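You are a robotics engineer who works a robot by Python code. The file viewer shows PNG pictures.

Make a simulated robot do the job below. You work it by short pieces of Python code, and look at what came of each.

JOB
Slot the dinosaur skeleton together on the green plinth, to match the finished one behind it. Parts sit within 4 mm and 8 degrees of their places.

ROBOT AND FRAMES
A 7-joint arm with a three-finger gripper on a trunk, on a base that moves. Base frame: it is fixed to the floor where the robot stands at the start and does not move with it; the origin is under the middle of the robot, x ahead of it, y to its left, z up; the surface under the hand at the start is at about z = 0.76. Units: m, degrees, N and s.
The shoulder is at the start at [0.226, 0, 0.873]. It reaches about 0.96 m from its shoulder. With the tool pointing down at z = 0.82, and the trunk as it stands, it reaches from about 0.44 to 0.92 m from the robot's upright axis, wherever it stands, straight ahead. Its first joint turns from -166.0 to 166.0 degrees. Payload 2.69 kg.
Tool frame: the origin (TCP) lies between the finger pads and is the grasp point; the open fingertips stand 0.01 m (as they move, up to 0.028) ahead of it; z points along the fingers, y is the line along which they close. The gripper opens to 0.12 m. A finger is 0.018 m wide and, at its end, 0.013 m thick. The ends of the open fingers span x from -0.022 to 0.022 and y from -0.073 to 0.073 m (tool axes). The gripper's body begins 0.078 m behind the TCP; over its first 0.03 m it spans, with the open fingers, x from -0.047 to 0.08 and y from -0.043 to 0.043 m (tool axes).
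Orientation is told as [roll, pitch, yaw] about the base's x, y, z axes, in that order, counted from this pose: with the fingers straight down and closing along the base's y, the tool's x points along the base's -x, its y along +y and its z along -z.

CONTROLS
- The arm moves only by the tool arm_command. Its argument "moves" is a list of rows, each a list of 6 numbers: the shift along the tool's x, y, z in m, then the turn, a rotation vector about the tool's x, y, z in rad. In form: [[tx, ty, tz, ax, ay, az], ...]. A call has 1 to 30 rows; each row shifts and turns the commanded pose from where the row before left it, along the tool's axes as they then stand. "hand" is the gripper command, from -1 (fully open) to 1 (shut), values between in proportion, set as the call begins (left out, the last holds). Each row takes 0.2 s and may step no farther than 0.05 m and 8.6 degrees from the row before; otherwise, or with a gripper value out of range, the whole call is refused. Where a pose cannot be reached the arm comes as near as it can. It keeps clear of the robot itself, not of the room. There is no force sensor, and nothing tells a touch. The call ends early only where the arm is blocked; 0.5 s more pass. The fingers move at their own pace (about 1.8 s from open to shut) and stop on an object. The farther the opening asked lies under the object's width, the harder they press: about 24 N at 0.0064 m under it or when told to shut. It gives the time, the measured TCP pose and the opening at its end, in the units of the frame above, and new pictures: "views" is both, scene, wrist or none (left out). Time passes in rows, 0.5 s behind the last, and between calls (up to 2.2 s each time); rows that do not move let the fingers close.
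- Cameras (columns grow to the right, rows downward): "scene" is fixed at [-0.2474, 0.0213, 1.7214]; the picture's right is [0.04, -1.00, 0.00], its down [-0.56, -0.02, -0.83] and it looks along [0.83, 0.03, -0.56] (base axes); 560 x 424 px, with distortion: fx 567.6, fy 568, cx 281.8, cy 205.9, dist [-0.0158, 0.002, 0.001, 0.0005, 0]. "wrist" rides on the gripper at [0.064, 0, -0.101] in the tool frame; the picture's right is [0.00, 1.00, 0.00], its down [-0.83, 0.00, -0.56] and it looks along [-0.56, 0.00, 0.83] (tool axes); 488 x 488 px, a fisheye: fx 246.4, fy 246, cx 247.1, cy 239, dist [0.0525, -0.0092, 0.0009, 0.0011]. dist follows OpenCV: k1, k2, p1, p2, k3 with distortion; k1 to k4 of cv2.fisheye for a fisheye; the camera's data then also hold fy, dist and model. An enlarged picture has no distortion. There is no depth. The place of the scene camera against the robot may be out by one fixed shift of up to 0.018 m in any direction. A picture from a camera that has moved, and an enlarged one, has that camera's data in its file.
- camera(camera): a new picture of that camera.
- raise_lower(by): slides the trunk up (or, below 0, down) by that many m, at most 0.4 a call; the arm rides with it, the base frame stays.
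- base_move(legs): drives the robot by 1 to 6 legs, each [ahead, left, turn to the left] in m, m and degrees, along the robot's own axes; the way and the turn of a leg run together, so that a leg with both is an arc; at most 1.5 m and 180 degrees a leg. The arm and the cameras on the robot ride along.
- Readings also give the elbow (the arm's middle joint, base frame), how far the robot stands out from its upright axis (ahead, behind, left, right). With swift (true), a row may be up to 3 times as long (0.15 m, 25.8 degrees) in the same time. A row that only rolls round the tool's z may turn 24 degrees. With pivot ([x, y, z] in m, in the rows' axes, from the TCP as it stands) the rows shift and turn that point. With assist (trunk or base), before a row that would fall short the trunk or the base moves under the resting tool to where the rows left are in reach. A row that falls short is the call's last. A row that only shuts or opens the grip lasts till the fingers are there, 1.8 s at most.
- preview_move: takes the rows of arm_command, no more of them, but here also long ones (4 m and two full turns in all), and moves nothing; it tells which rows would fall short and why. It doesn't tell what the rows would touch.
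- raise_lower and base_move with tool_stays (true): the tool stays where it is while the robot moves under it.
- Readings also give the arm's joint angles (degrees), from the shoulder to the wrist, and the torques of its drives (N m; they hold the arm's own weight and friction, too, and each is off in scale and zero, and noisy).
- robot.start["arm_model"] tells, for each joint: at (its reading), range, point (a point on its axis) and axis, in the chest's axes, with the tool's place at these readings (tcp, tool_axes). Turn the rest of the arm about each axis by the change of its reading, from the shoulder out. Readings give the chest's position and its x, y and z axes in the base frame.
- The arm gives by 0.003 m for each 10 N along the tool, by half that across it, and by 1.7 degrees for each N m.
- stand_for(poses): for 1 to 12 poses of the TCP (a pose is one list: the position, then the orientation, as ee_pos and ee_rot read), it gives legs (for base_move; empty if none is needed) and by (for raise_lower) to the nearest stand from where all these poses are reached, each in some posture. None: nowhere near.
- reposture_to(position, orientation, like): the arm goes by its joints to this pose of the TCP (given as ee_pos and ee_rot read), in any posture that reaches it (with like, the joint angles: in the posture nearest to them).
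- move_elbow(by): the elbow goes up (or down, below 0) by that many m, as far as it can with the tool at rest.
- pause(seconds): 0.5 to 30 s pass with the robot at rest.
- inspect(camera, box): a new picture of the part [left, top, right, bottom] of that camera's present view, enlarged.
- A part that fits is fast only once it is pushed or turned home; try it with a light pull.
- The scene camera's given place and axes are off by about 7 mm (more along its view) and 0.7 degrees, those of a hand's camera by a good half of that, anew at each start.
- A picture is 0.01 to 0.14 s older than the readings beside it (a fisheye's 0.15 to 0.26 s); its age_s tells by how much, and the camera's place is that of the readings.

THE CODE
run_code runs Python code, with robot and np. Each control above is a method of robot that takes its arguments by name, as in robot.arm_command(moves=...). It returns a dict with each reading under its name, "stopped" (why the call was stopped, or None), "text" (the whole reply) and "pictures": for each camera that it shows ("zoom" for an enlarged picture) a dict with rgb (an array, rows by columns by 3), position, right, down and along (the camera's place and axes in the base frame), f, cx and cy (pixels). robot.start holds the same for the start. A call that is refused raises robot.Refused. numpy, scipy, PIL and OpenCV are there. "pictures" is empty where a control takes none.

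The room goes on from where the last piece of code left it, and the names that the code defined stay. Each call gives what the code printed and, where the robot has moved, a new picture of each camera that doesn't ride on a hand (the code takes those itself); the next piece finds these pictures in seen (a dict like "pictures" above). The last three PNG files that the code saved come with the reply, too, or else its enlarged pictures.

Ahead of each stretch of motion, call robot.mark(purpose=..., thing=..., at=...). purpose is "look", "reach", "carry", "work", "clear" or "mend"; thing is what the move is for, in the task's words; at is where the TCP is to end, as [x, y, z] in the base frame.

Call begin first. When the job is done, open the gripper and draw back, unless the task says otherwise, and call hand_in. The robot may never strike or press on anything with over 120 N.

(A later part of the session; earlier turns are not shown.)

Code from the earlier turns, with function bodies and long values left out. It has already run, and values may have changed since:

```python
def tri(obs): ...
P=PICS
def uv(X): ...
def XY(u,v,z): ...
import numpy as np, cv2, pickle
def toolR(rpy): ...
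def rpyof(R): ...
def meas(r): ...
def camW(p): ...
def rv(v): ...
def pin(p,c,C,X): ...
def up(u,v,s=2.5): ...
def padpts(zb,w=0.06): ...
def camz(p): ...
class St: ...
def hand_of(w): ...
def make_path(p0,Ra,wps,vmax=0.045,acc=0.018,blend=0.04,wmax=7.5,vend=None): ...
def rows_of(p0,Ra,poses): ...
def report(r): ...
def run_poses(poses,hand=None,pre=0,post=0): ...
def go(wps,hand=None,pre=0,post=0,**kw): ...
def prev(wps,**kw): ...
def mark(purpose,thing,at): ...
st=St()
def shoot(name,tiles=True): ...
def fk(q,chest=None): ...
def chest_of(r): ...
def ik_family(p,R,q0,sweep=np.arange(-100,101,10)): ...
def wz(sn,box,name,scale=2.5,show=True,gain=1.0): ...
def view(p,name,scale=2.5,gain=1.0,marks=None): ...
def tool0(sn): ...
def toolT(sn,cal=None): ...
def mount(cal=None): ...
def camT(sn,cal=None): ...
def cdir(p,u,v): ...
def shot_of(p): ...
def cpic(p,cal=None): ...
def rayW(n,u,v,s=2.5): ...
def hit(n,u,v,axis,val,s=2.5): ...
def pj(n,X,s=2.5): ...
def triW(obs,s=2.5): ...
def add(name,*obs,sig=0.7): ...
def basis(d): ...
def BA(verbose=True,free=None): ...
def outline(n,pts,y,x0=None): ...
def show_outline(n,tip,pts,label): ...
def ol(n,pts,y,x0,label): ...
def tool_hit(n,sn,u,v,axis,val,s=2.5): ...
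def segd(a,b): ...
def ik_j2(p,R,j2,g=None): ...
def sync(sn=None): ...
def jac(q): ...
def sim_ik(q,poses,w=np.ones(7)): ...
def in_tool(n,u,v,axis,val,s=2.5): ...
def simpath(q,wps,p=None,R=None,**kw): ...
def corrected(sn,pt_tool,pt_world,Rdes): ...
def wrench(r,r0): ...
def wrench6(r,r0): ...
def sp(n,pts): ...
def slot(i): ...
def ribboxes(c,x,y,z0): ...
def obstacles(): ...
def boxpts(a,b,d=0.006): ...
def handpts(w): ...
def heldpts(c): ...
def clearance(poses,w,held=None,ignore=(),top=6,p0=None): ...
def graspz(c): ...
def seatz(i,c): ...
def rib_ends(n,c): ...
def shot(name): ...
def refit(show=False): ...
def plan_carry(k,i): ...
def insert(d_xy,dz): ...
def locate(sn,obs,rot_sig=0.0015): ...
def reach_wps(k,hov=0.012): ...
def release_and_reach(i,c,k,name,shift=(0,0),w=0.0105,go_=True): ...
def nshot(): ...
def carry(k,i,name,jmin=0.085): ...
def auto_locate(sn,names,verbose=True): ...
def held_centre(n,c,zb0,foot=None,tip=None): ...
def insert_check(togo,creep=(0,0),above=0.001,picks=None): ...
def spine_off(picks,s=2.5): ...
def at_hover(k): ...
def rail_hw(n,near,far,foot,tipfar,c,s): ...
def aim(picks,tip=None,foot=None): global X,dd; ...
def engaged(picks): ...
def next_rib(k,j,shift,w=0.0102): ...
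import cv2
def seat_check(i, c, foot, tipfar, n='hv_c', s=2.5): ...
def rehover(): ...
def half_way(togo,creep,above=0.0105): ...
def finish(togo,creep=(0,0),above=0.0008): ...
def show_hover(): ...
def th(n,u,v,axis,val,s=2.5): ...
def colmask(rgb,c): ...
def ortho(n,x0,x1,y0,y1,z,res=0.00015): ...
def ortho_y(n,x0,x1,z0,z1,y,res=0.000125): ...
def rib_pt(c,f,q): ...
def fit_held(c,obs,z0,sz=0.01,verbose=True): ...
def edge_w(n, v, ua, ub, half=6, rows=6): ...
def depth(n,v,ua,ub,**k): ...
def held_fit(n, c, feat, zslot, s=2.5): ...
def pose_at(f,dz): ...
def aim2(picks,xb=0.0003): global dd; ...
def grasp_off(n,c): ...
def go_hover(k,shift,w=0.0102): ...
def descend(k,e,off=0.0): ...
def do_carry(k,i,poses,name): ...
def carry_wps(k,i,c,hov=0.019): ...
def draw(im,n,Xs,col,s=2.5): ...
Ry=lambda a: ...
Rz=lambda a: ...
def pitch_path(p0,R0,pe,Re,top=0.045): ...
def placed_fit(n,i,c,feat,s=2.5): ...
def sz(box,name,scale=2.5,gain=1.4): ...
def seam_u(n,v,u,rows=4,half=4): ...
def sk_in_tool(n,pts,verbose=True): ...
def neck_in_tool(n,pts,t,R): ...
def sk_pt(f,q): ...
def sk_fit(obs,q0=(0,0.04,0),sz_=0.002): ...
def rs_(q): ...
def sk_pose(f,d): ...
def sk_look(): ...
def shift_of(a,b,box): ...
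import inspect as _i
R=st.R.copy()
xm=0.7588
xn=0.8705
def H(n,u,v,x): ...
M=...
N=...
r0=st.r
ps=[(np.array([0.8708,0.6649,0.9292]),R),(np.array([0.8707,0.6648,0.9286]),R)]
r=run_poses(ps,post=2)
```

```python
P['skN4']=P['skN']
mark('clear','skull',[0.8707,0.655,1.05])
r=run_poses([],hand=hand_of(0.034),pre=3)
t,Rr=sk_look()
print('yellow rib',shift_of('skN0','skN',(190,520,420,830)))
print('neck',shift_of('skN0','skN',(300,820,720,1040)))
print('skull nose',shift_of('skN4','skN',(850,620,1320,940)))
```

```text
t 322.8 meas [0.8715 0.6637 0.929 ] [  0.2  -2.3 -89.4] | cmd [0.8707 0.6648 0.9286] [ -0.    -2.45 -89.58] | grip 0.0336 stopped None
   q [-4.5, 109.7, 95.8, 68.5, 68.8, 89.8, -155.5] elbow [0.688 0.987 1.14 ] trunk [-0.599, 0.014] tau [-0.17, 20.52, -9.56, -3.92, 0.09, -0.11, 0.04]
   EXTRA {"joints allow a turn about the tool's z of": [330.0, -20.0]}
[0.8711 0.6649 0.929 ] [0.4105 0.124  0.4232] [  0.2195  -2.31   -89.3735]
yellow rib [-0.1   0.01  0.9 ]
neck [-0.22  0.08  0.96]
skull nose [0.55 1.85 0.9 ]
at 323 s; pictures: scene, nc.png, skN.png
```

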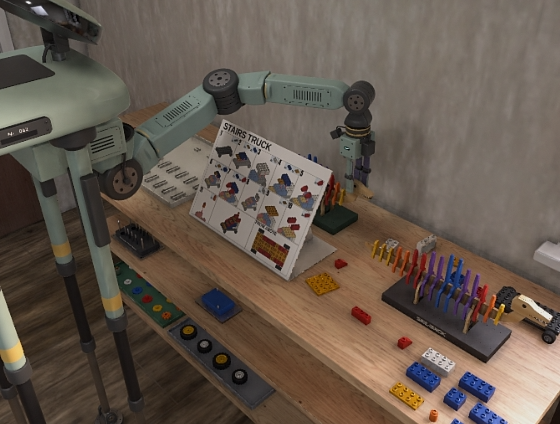

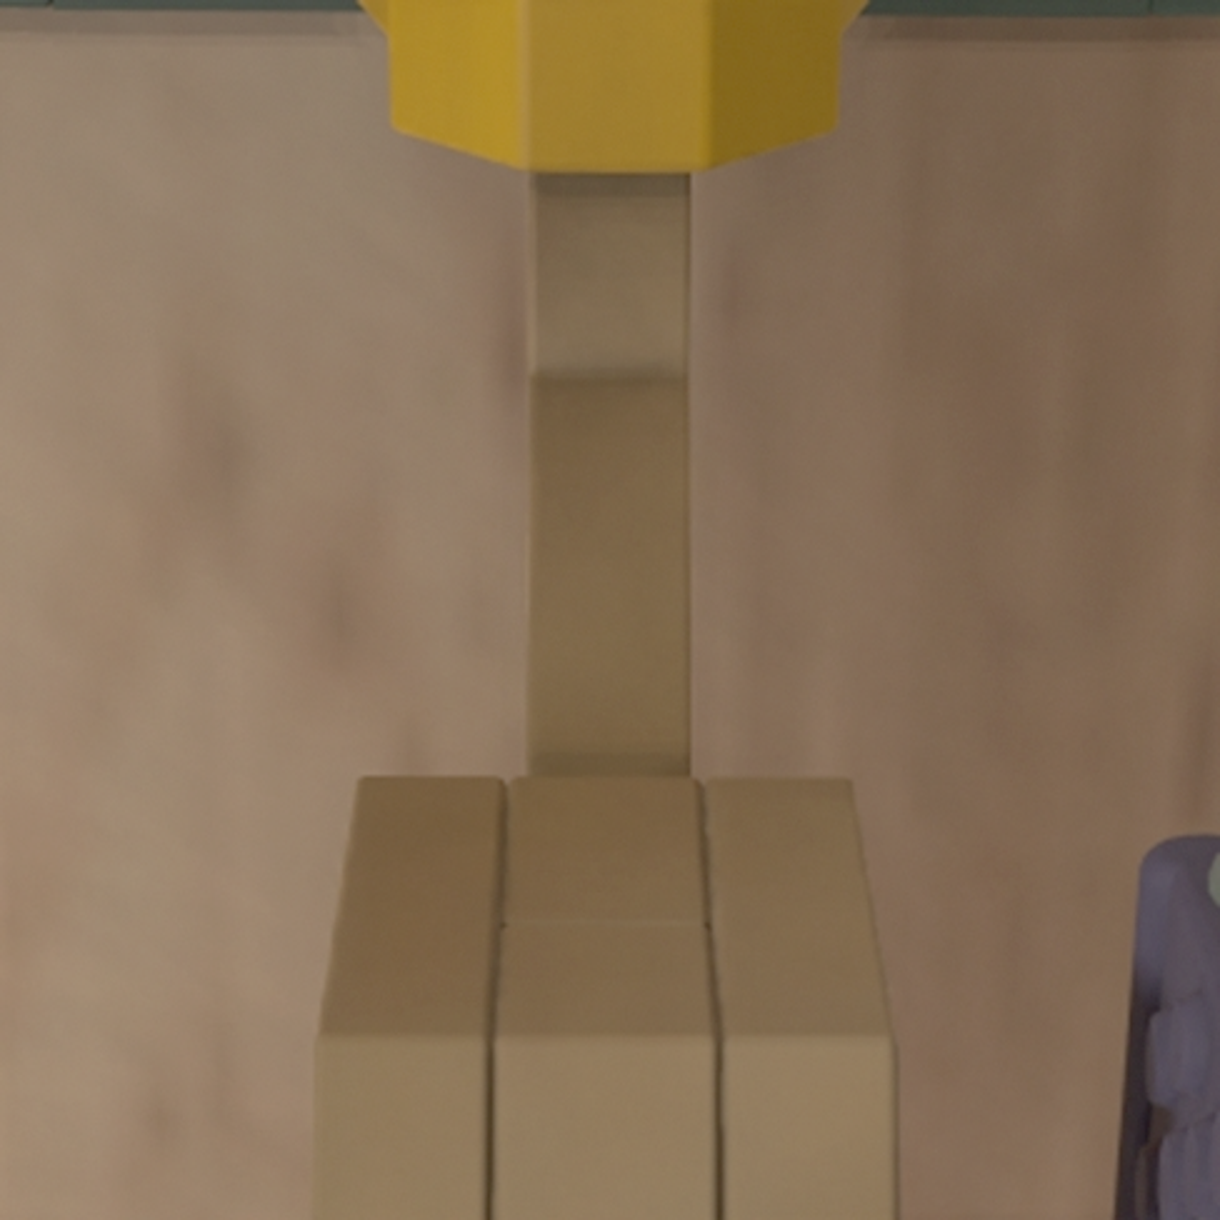

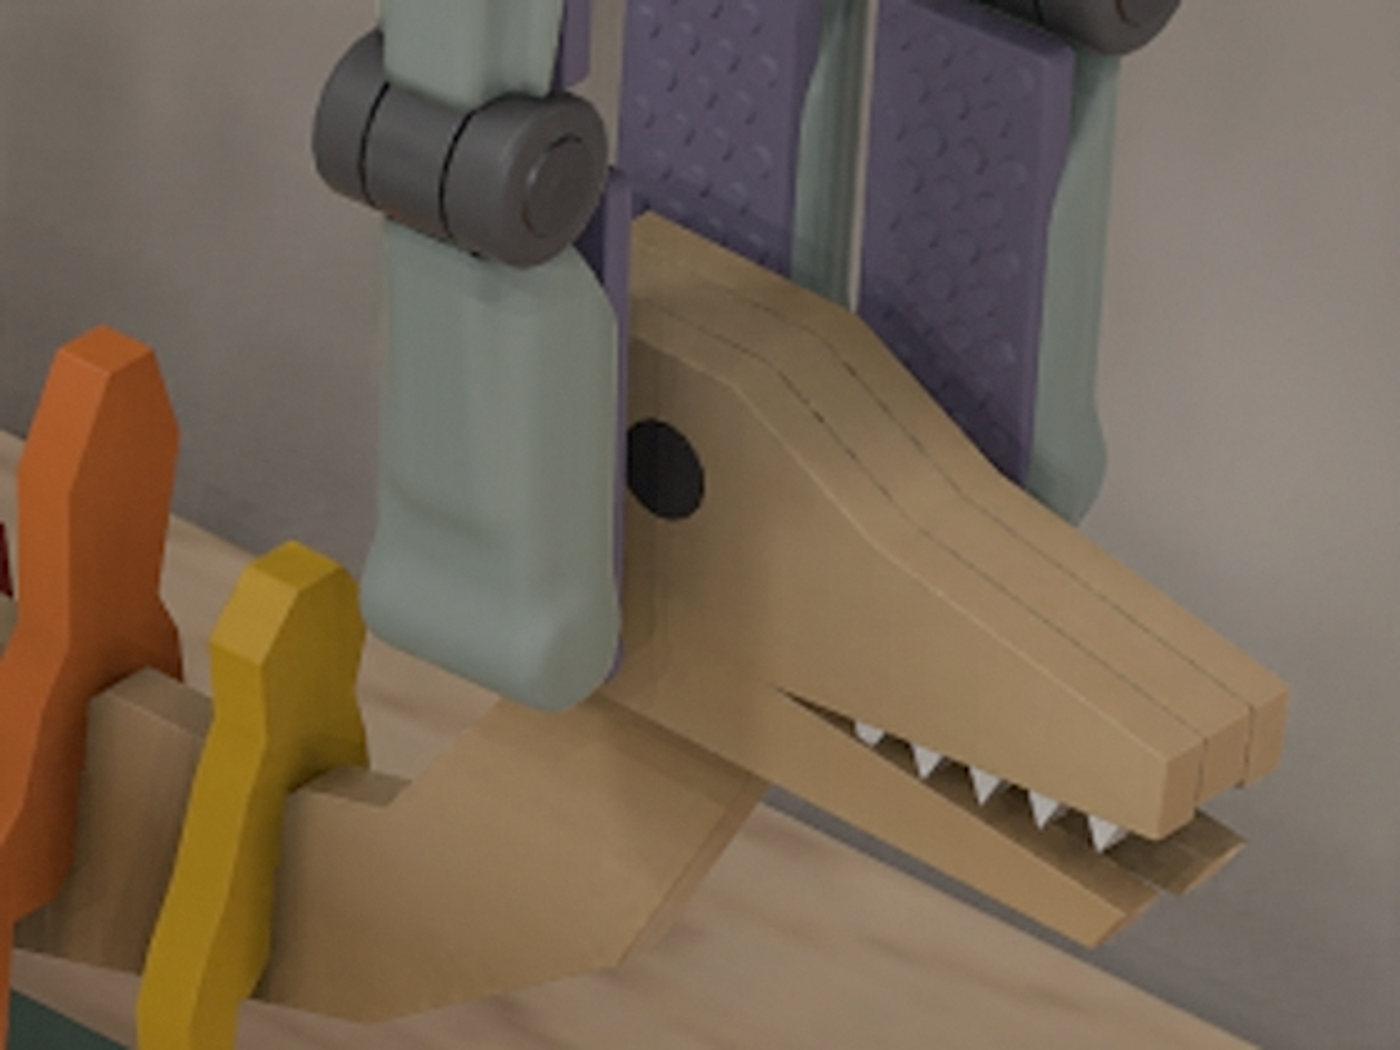

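```python
Rf=toolR([0,0,-88])
wps=[(np.array([0.8707,0.6648,0.985]),st.R.copy()),(np.array([0.865,0.70,1.07]),Rf),(np.array([0.855,0.80,1.11]),Rf)]
path=make_path(st.p,st.R,wps)
for p_,R_ in path: print(np.round(p_,4),np.round(rpyof(R_),1))
pv=robot.preview_move(moves=rows_of(st.p,st.R,path))
print(pv['text'])
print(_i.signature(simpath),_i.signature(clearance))
```

```text
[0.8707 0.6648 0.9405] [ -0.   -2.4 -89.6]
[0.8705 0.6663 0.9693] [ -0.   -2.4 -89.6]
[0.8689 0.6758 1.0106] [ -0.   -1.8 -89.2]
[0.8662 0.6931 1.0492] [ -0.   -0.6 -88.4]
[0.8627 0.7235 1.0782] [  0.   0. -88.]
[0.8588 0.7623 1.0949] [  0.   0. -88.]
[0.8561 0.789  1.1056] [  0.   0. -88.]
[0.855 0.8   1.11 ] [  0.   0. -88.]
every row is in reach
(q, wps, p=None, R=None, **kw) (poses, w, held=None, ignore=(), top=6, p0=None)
at 323 s; pictures: scene
```

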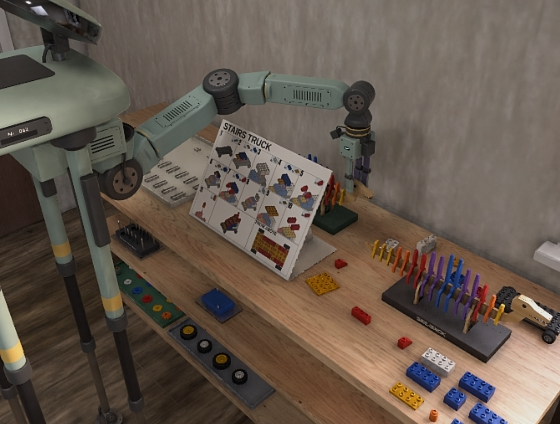

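```python
mark('clear','skull',[0.855,0.80,1.11])
r=run_poses(path,hand=-1,post=2)
sn=nshot()
wz(sn,[0,0,488,488],'fin_all',scale=2.0)
sz([340,172,372,204],'skN')
sz([290,140,390,240],'mine')
```

```text
t 325.0 meas [0.8539 0.8011 1.1097] [  0.1  -0.4 -88.1] | cmd [0.855 0.8   1.11 ] [  0.   0. -88.] | grip 0.1196 stopped None
   q [-20.5, 123.6, 83.5, 68.4, 59.7, 106.6, -148.0] elbow [0.638 1.066 1.225] trunk [-0.599, 0.014] tau [-0.79, 17.58, -8.17, -4.3, 0.07, 0.05, -0.04]
   EXTRA {"joints allow a turn about the tool's z of": [320.0, -20.0]}
at 325 s; pictures: scene, fin_all.png, skN.png, mine.png
```

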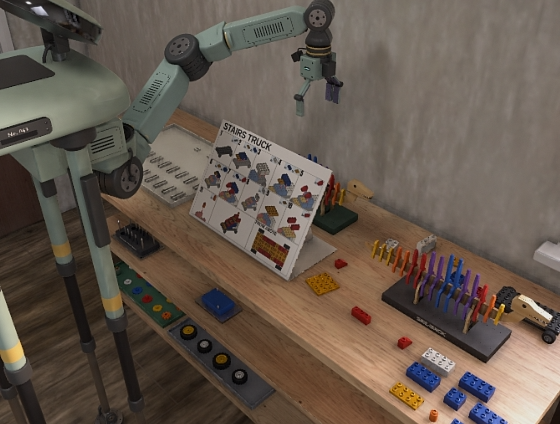

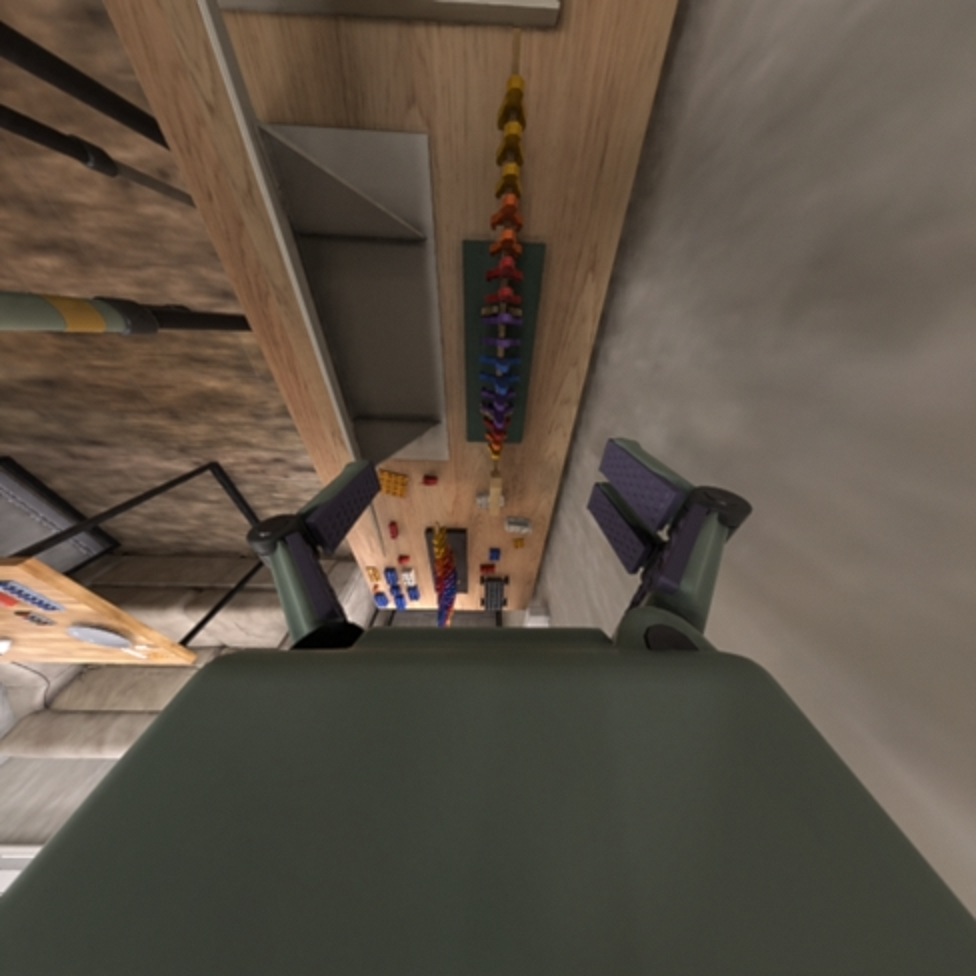

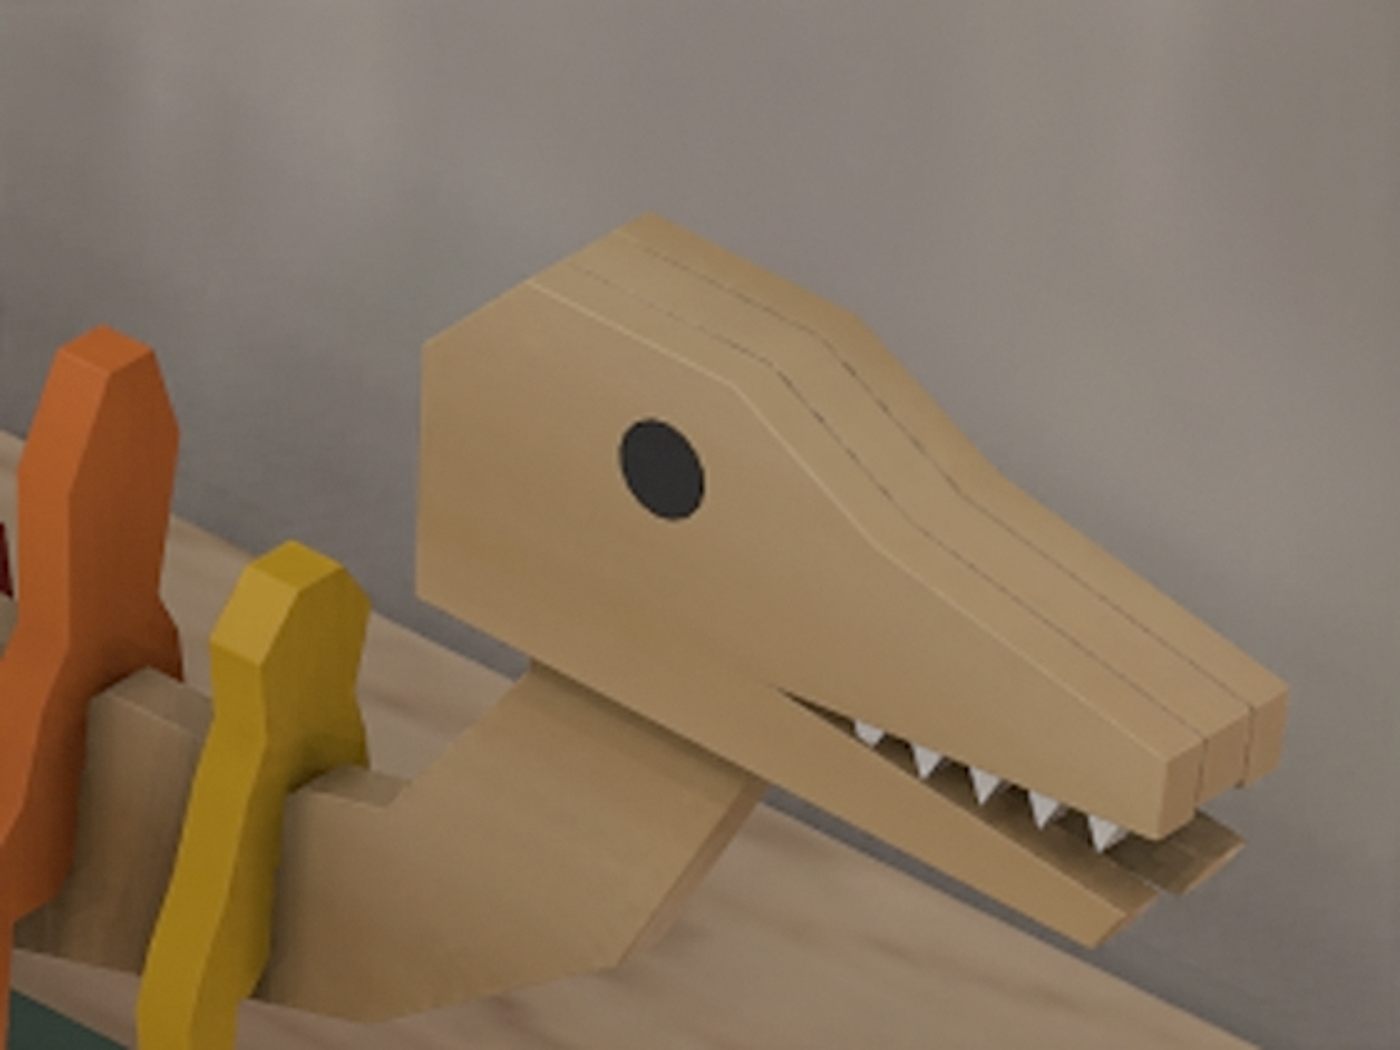

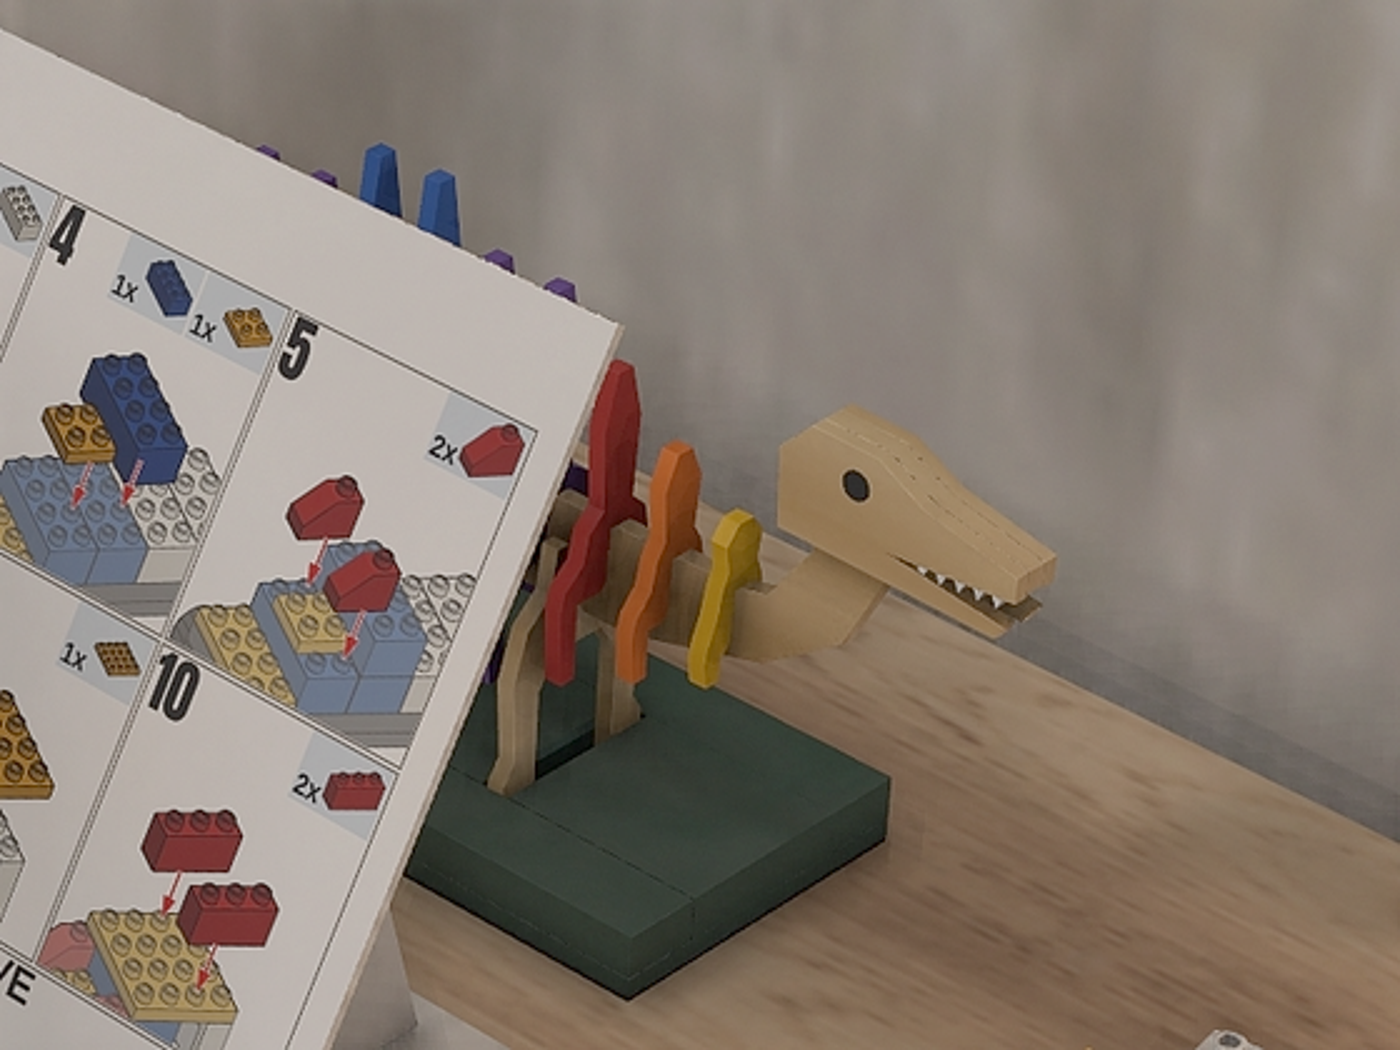

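```python
N=dict(notch=H('skN',388,803,xn-0.003),corner=H('skN',612,964,xn-0.003),sb=H('skN',417,595,xn-0.0083),nose=H('skN',1165,760,xn-0.0083),chin=H('skN',1095,947,xn-0.0083))
for k in M: print(k,'rel model',np.round((M[k]-M['notch'])*1000,1),'mine',np.round((N[k]-N['notch'])*1000,1))
ang=lambda D:np.degrees(np.arctan2((D['chin']-D['sb'])[2],-(D['chin']-D['sb'])[1]))
print('pitch',ang(M),ang(N))
wz(sn,[205,10,305,110],'fin_tail')
wz(sn,[205,95,300,190],'fin_mid')
wz(sn,[205,170,295,260],'fin_head')
```

```text
notch rel model [0. 0. 0.] mine [0. 0. 0.]
corner rel model [  0.  -25.6  -4. ] mine [  0.  -25.1  -4.6]
sb rel model [-5.3 -6.2 25.4] mine [-5.3 -5.5 25.5]
nose rel model [ -5.3 -82.9  47.4] mine [ -5.3 -82.8  44.4]
chin rel model [ -5.3 -77.9  25.7] mine [ -5.3 -77.9  24.1]
pitch 0.24163900887719653 -1.0944047419102112
at 325 s; pictures: fin_tail.png, fin_mid.png, fin_head.png
```

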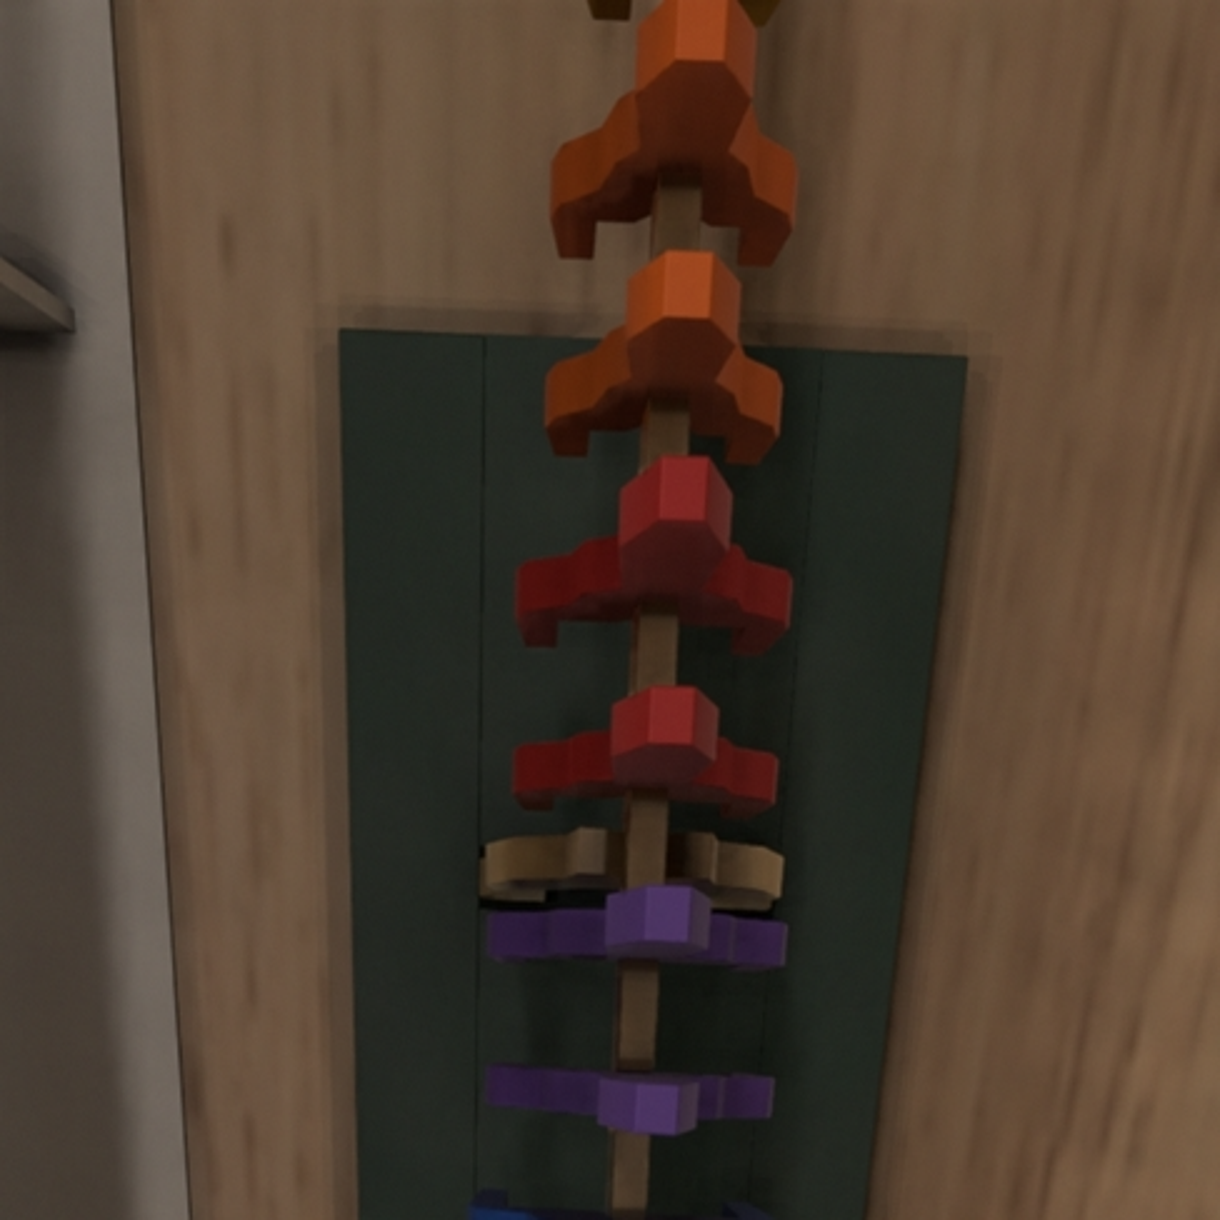

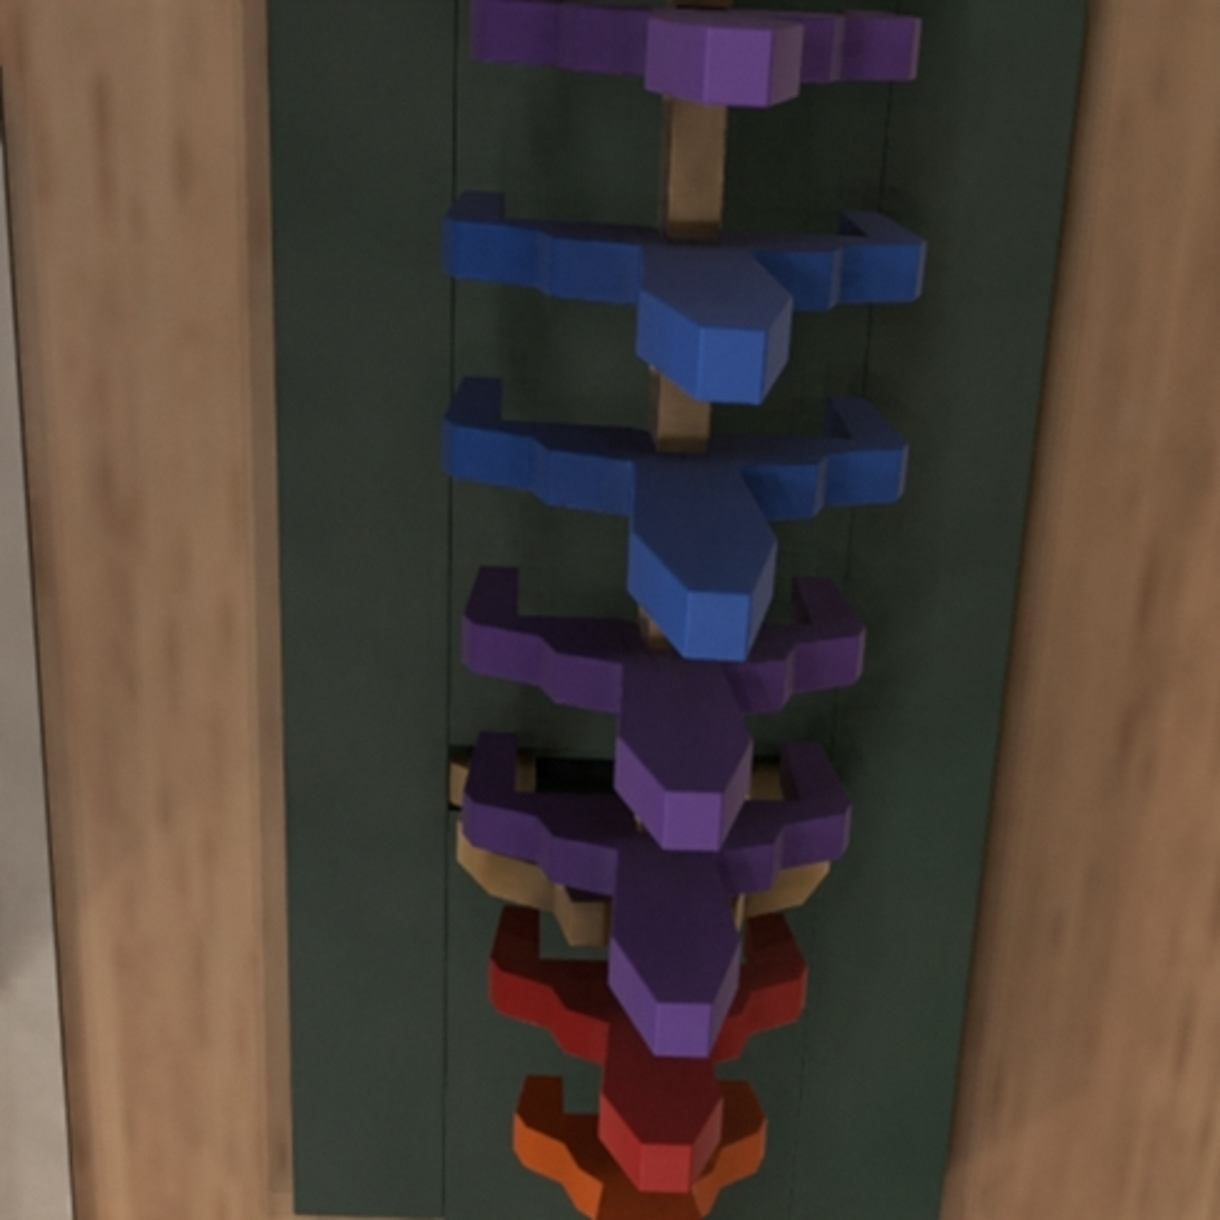

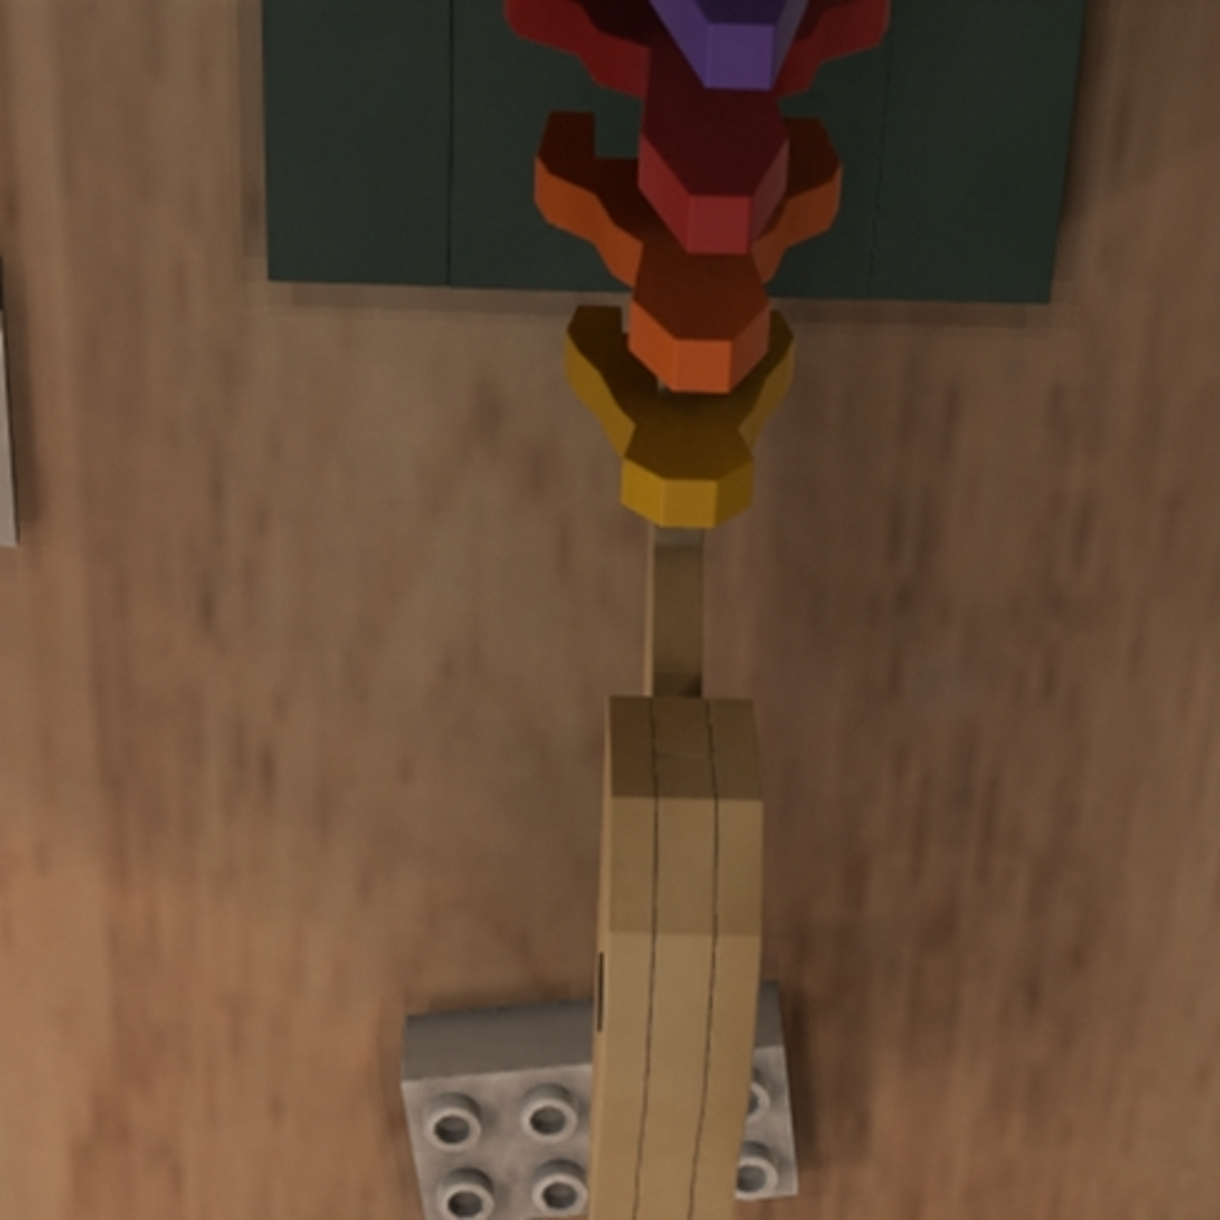

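```python
sz([365,225,560,375],'model_all')
sz([120,110,240,220],'tray_end')
```

```text
at 325 s; pictures: model_all.png, tray_end.png
```

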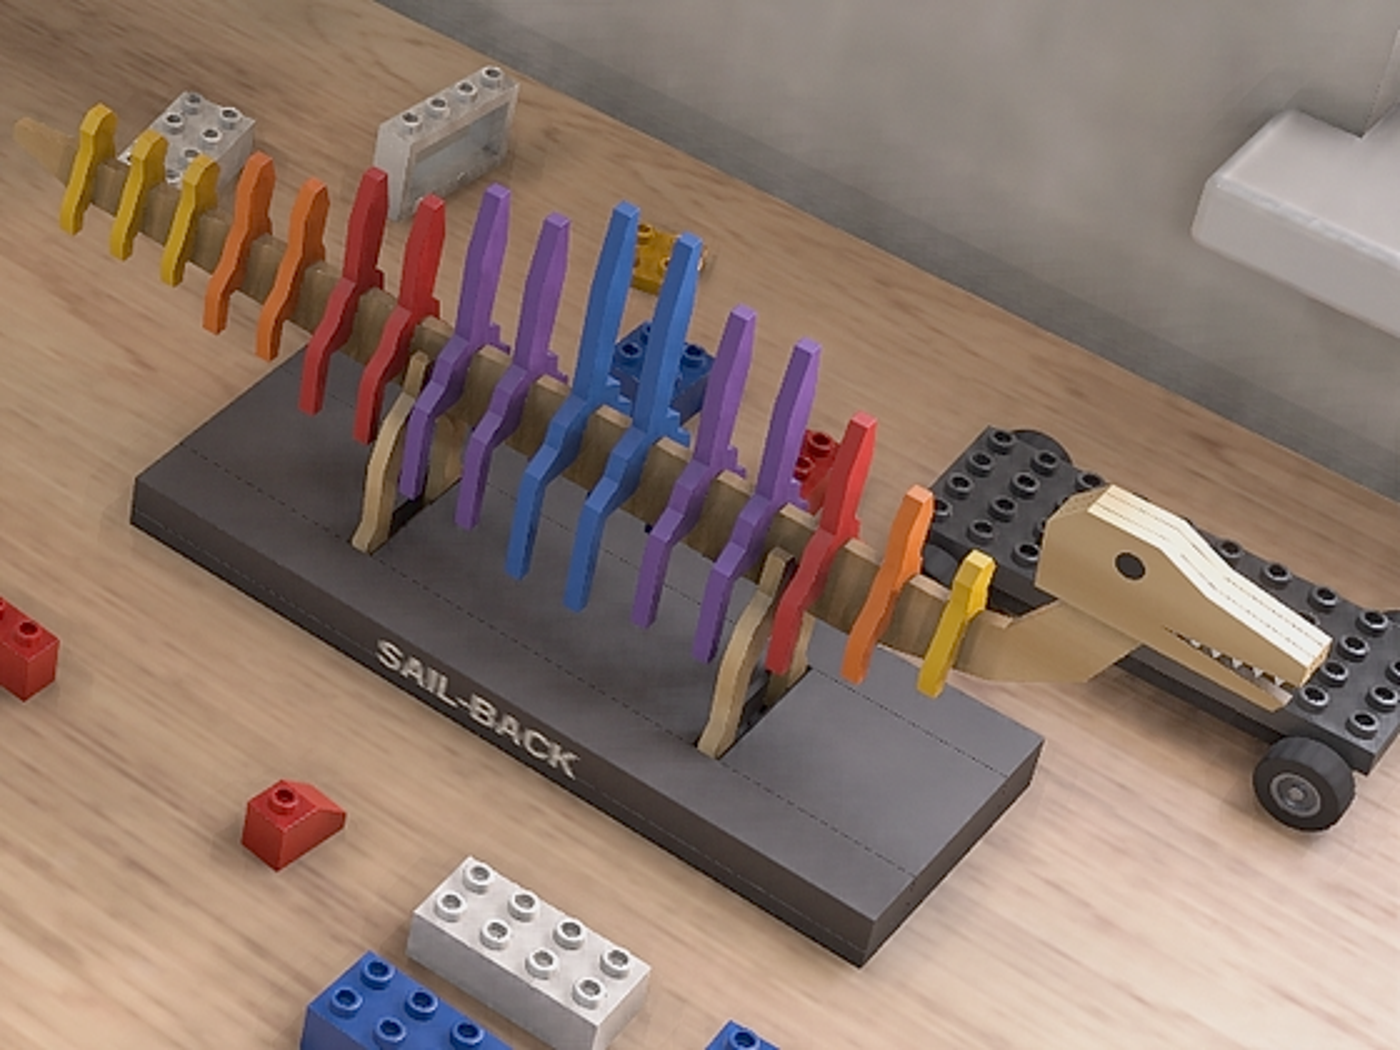

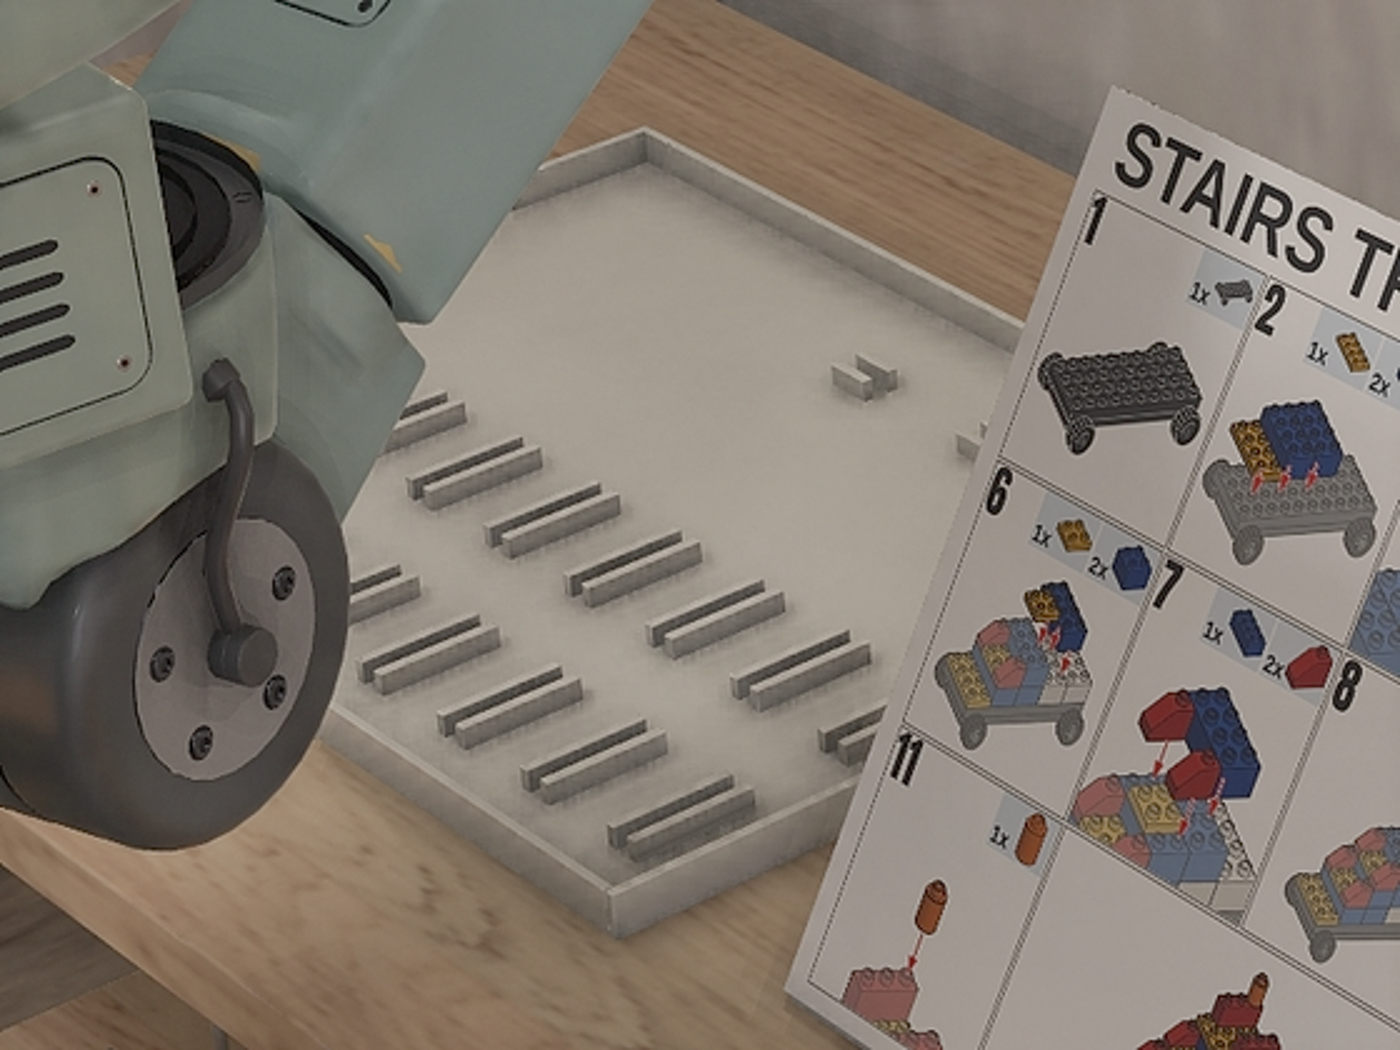

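```python
wz(sn,[225,8,290,110],'fin_tail2')
a=robot.start['pictures']['scene']['rgb']; b=robot.camera(camera='scene')['pictures']['scene']['rgb']
from PIL import Image
d=np.abs(cv2.GaussianBlur(a,(3,3),0).astype(int)-cv2.GaussianBlur(b,(3,3),0).astype(int)).max(2)
dd=np.clip(d*4,0,255).astype(np.uint8)
im=np.vstack([np.hstack([a,b]),np.hstack([np.dstack([dd]*3),((a.astype(int)+b)//2).astype(np.uint8)])])
Image.fromarray(im).resize((im.shape[1]*3//2,im.shape[0]*3//2),Image.LANCZOS).save('cmp.png')
```

```text
at 325 s; pictures: fin_tail2.png, cmp.png
```

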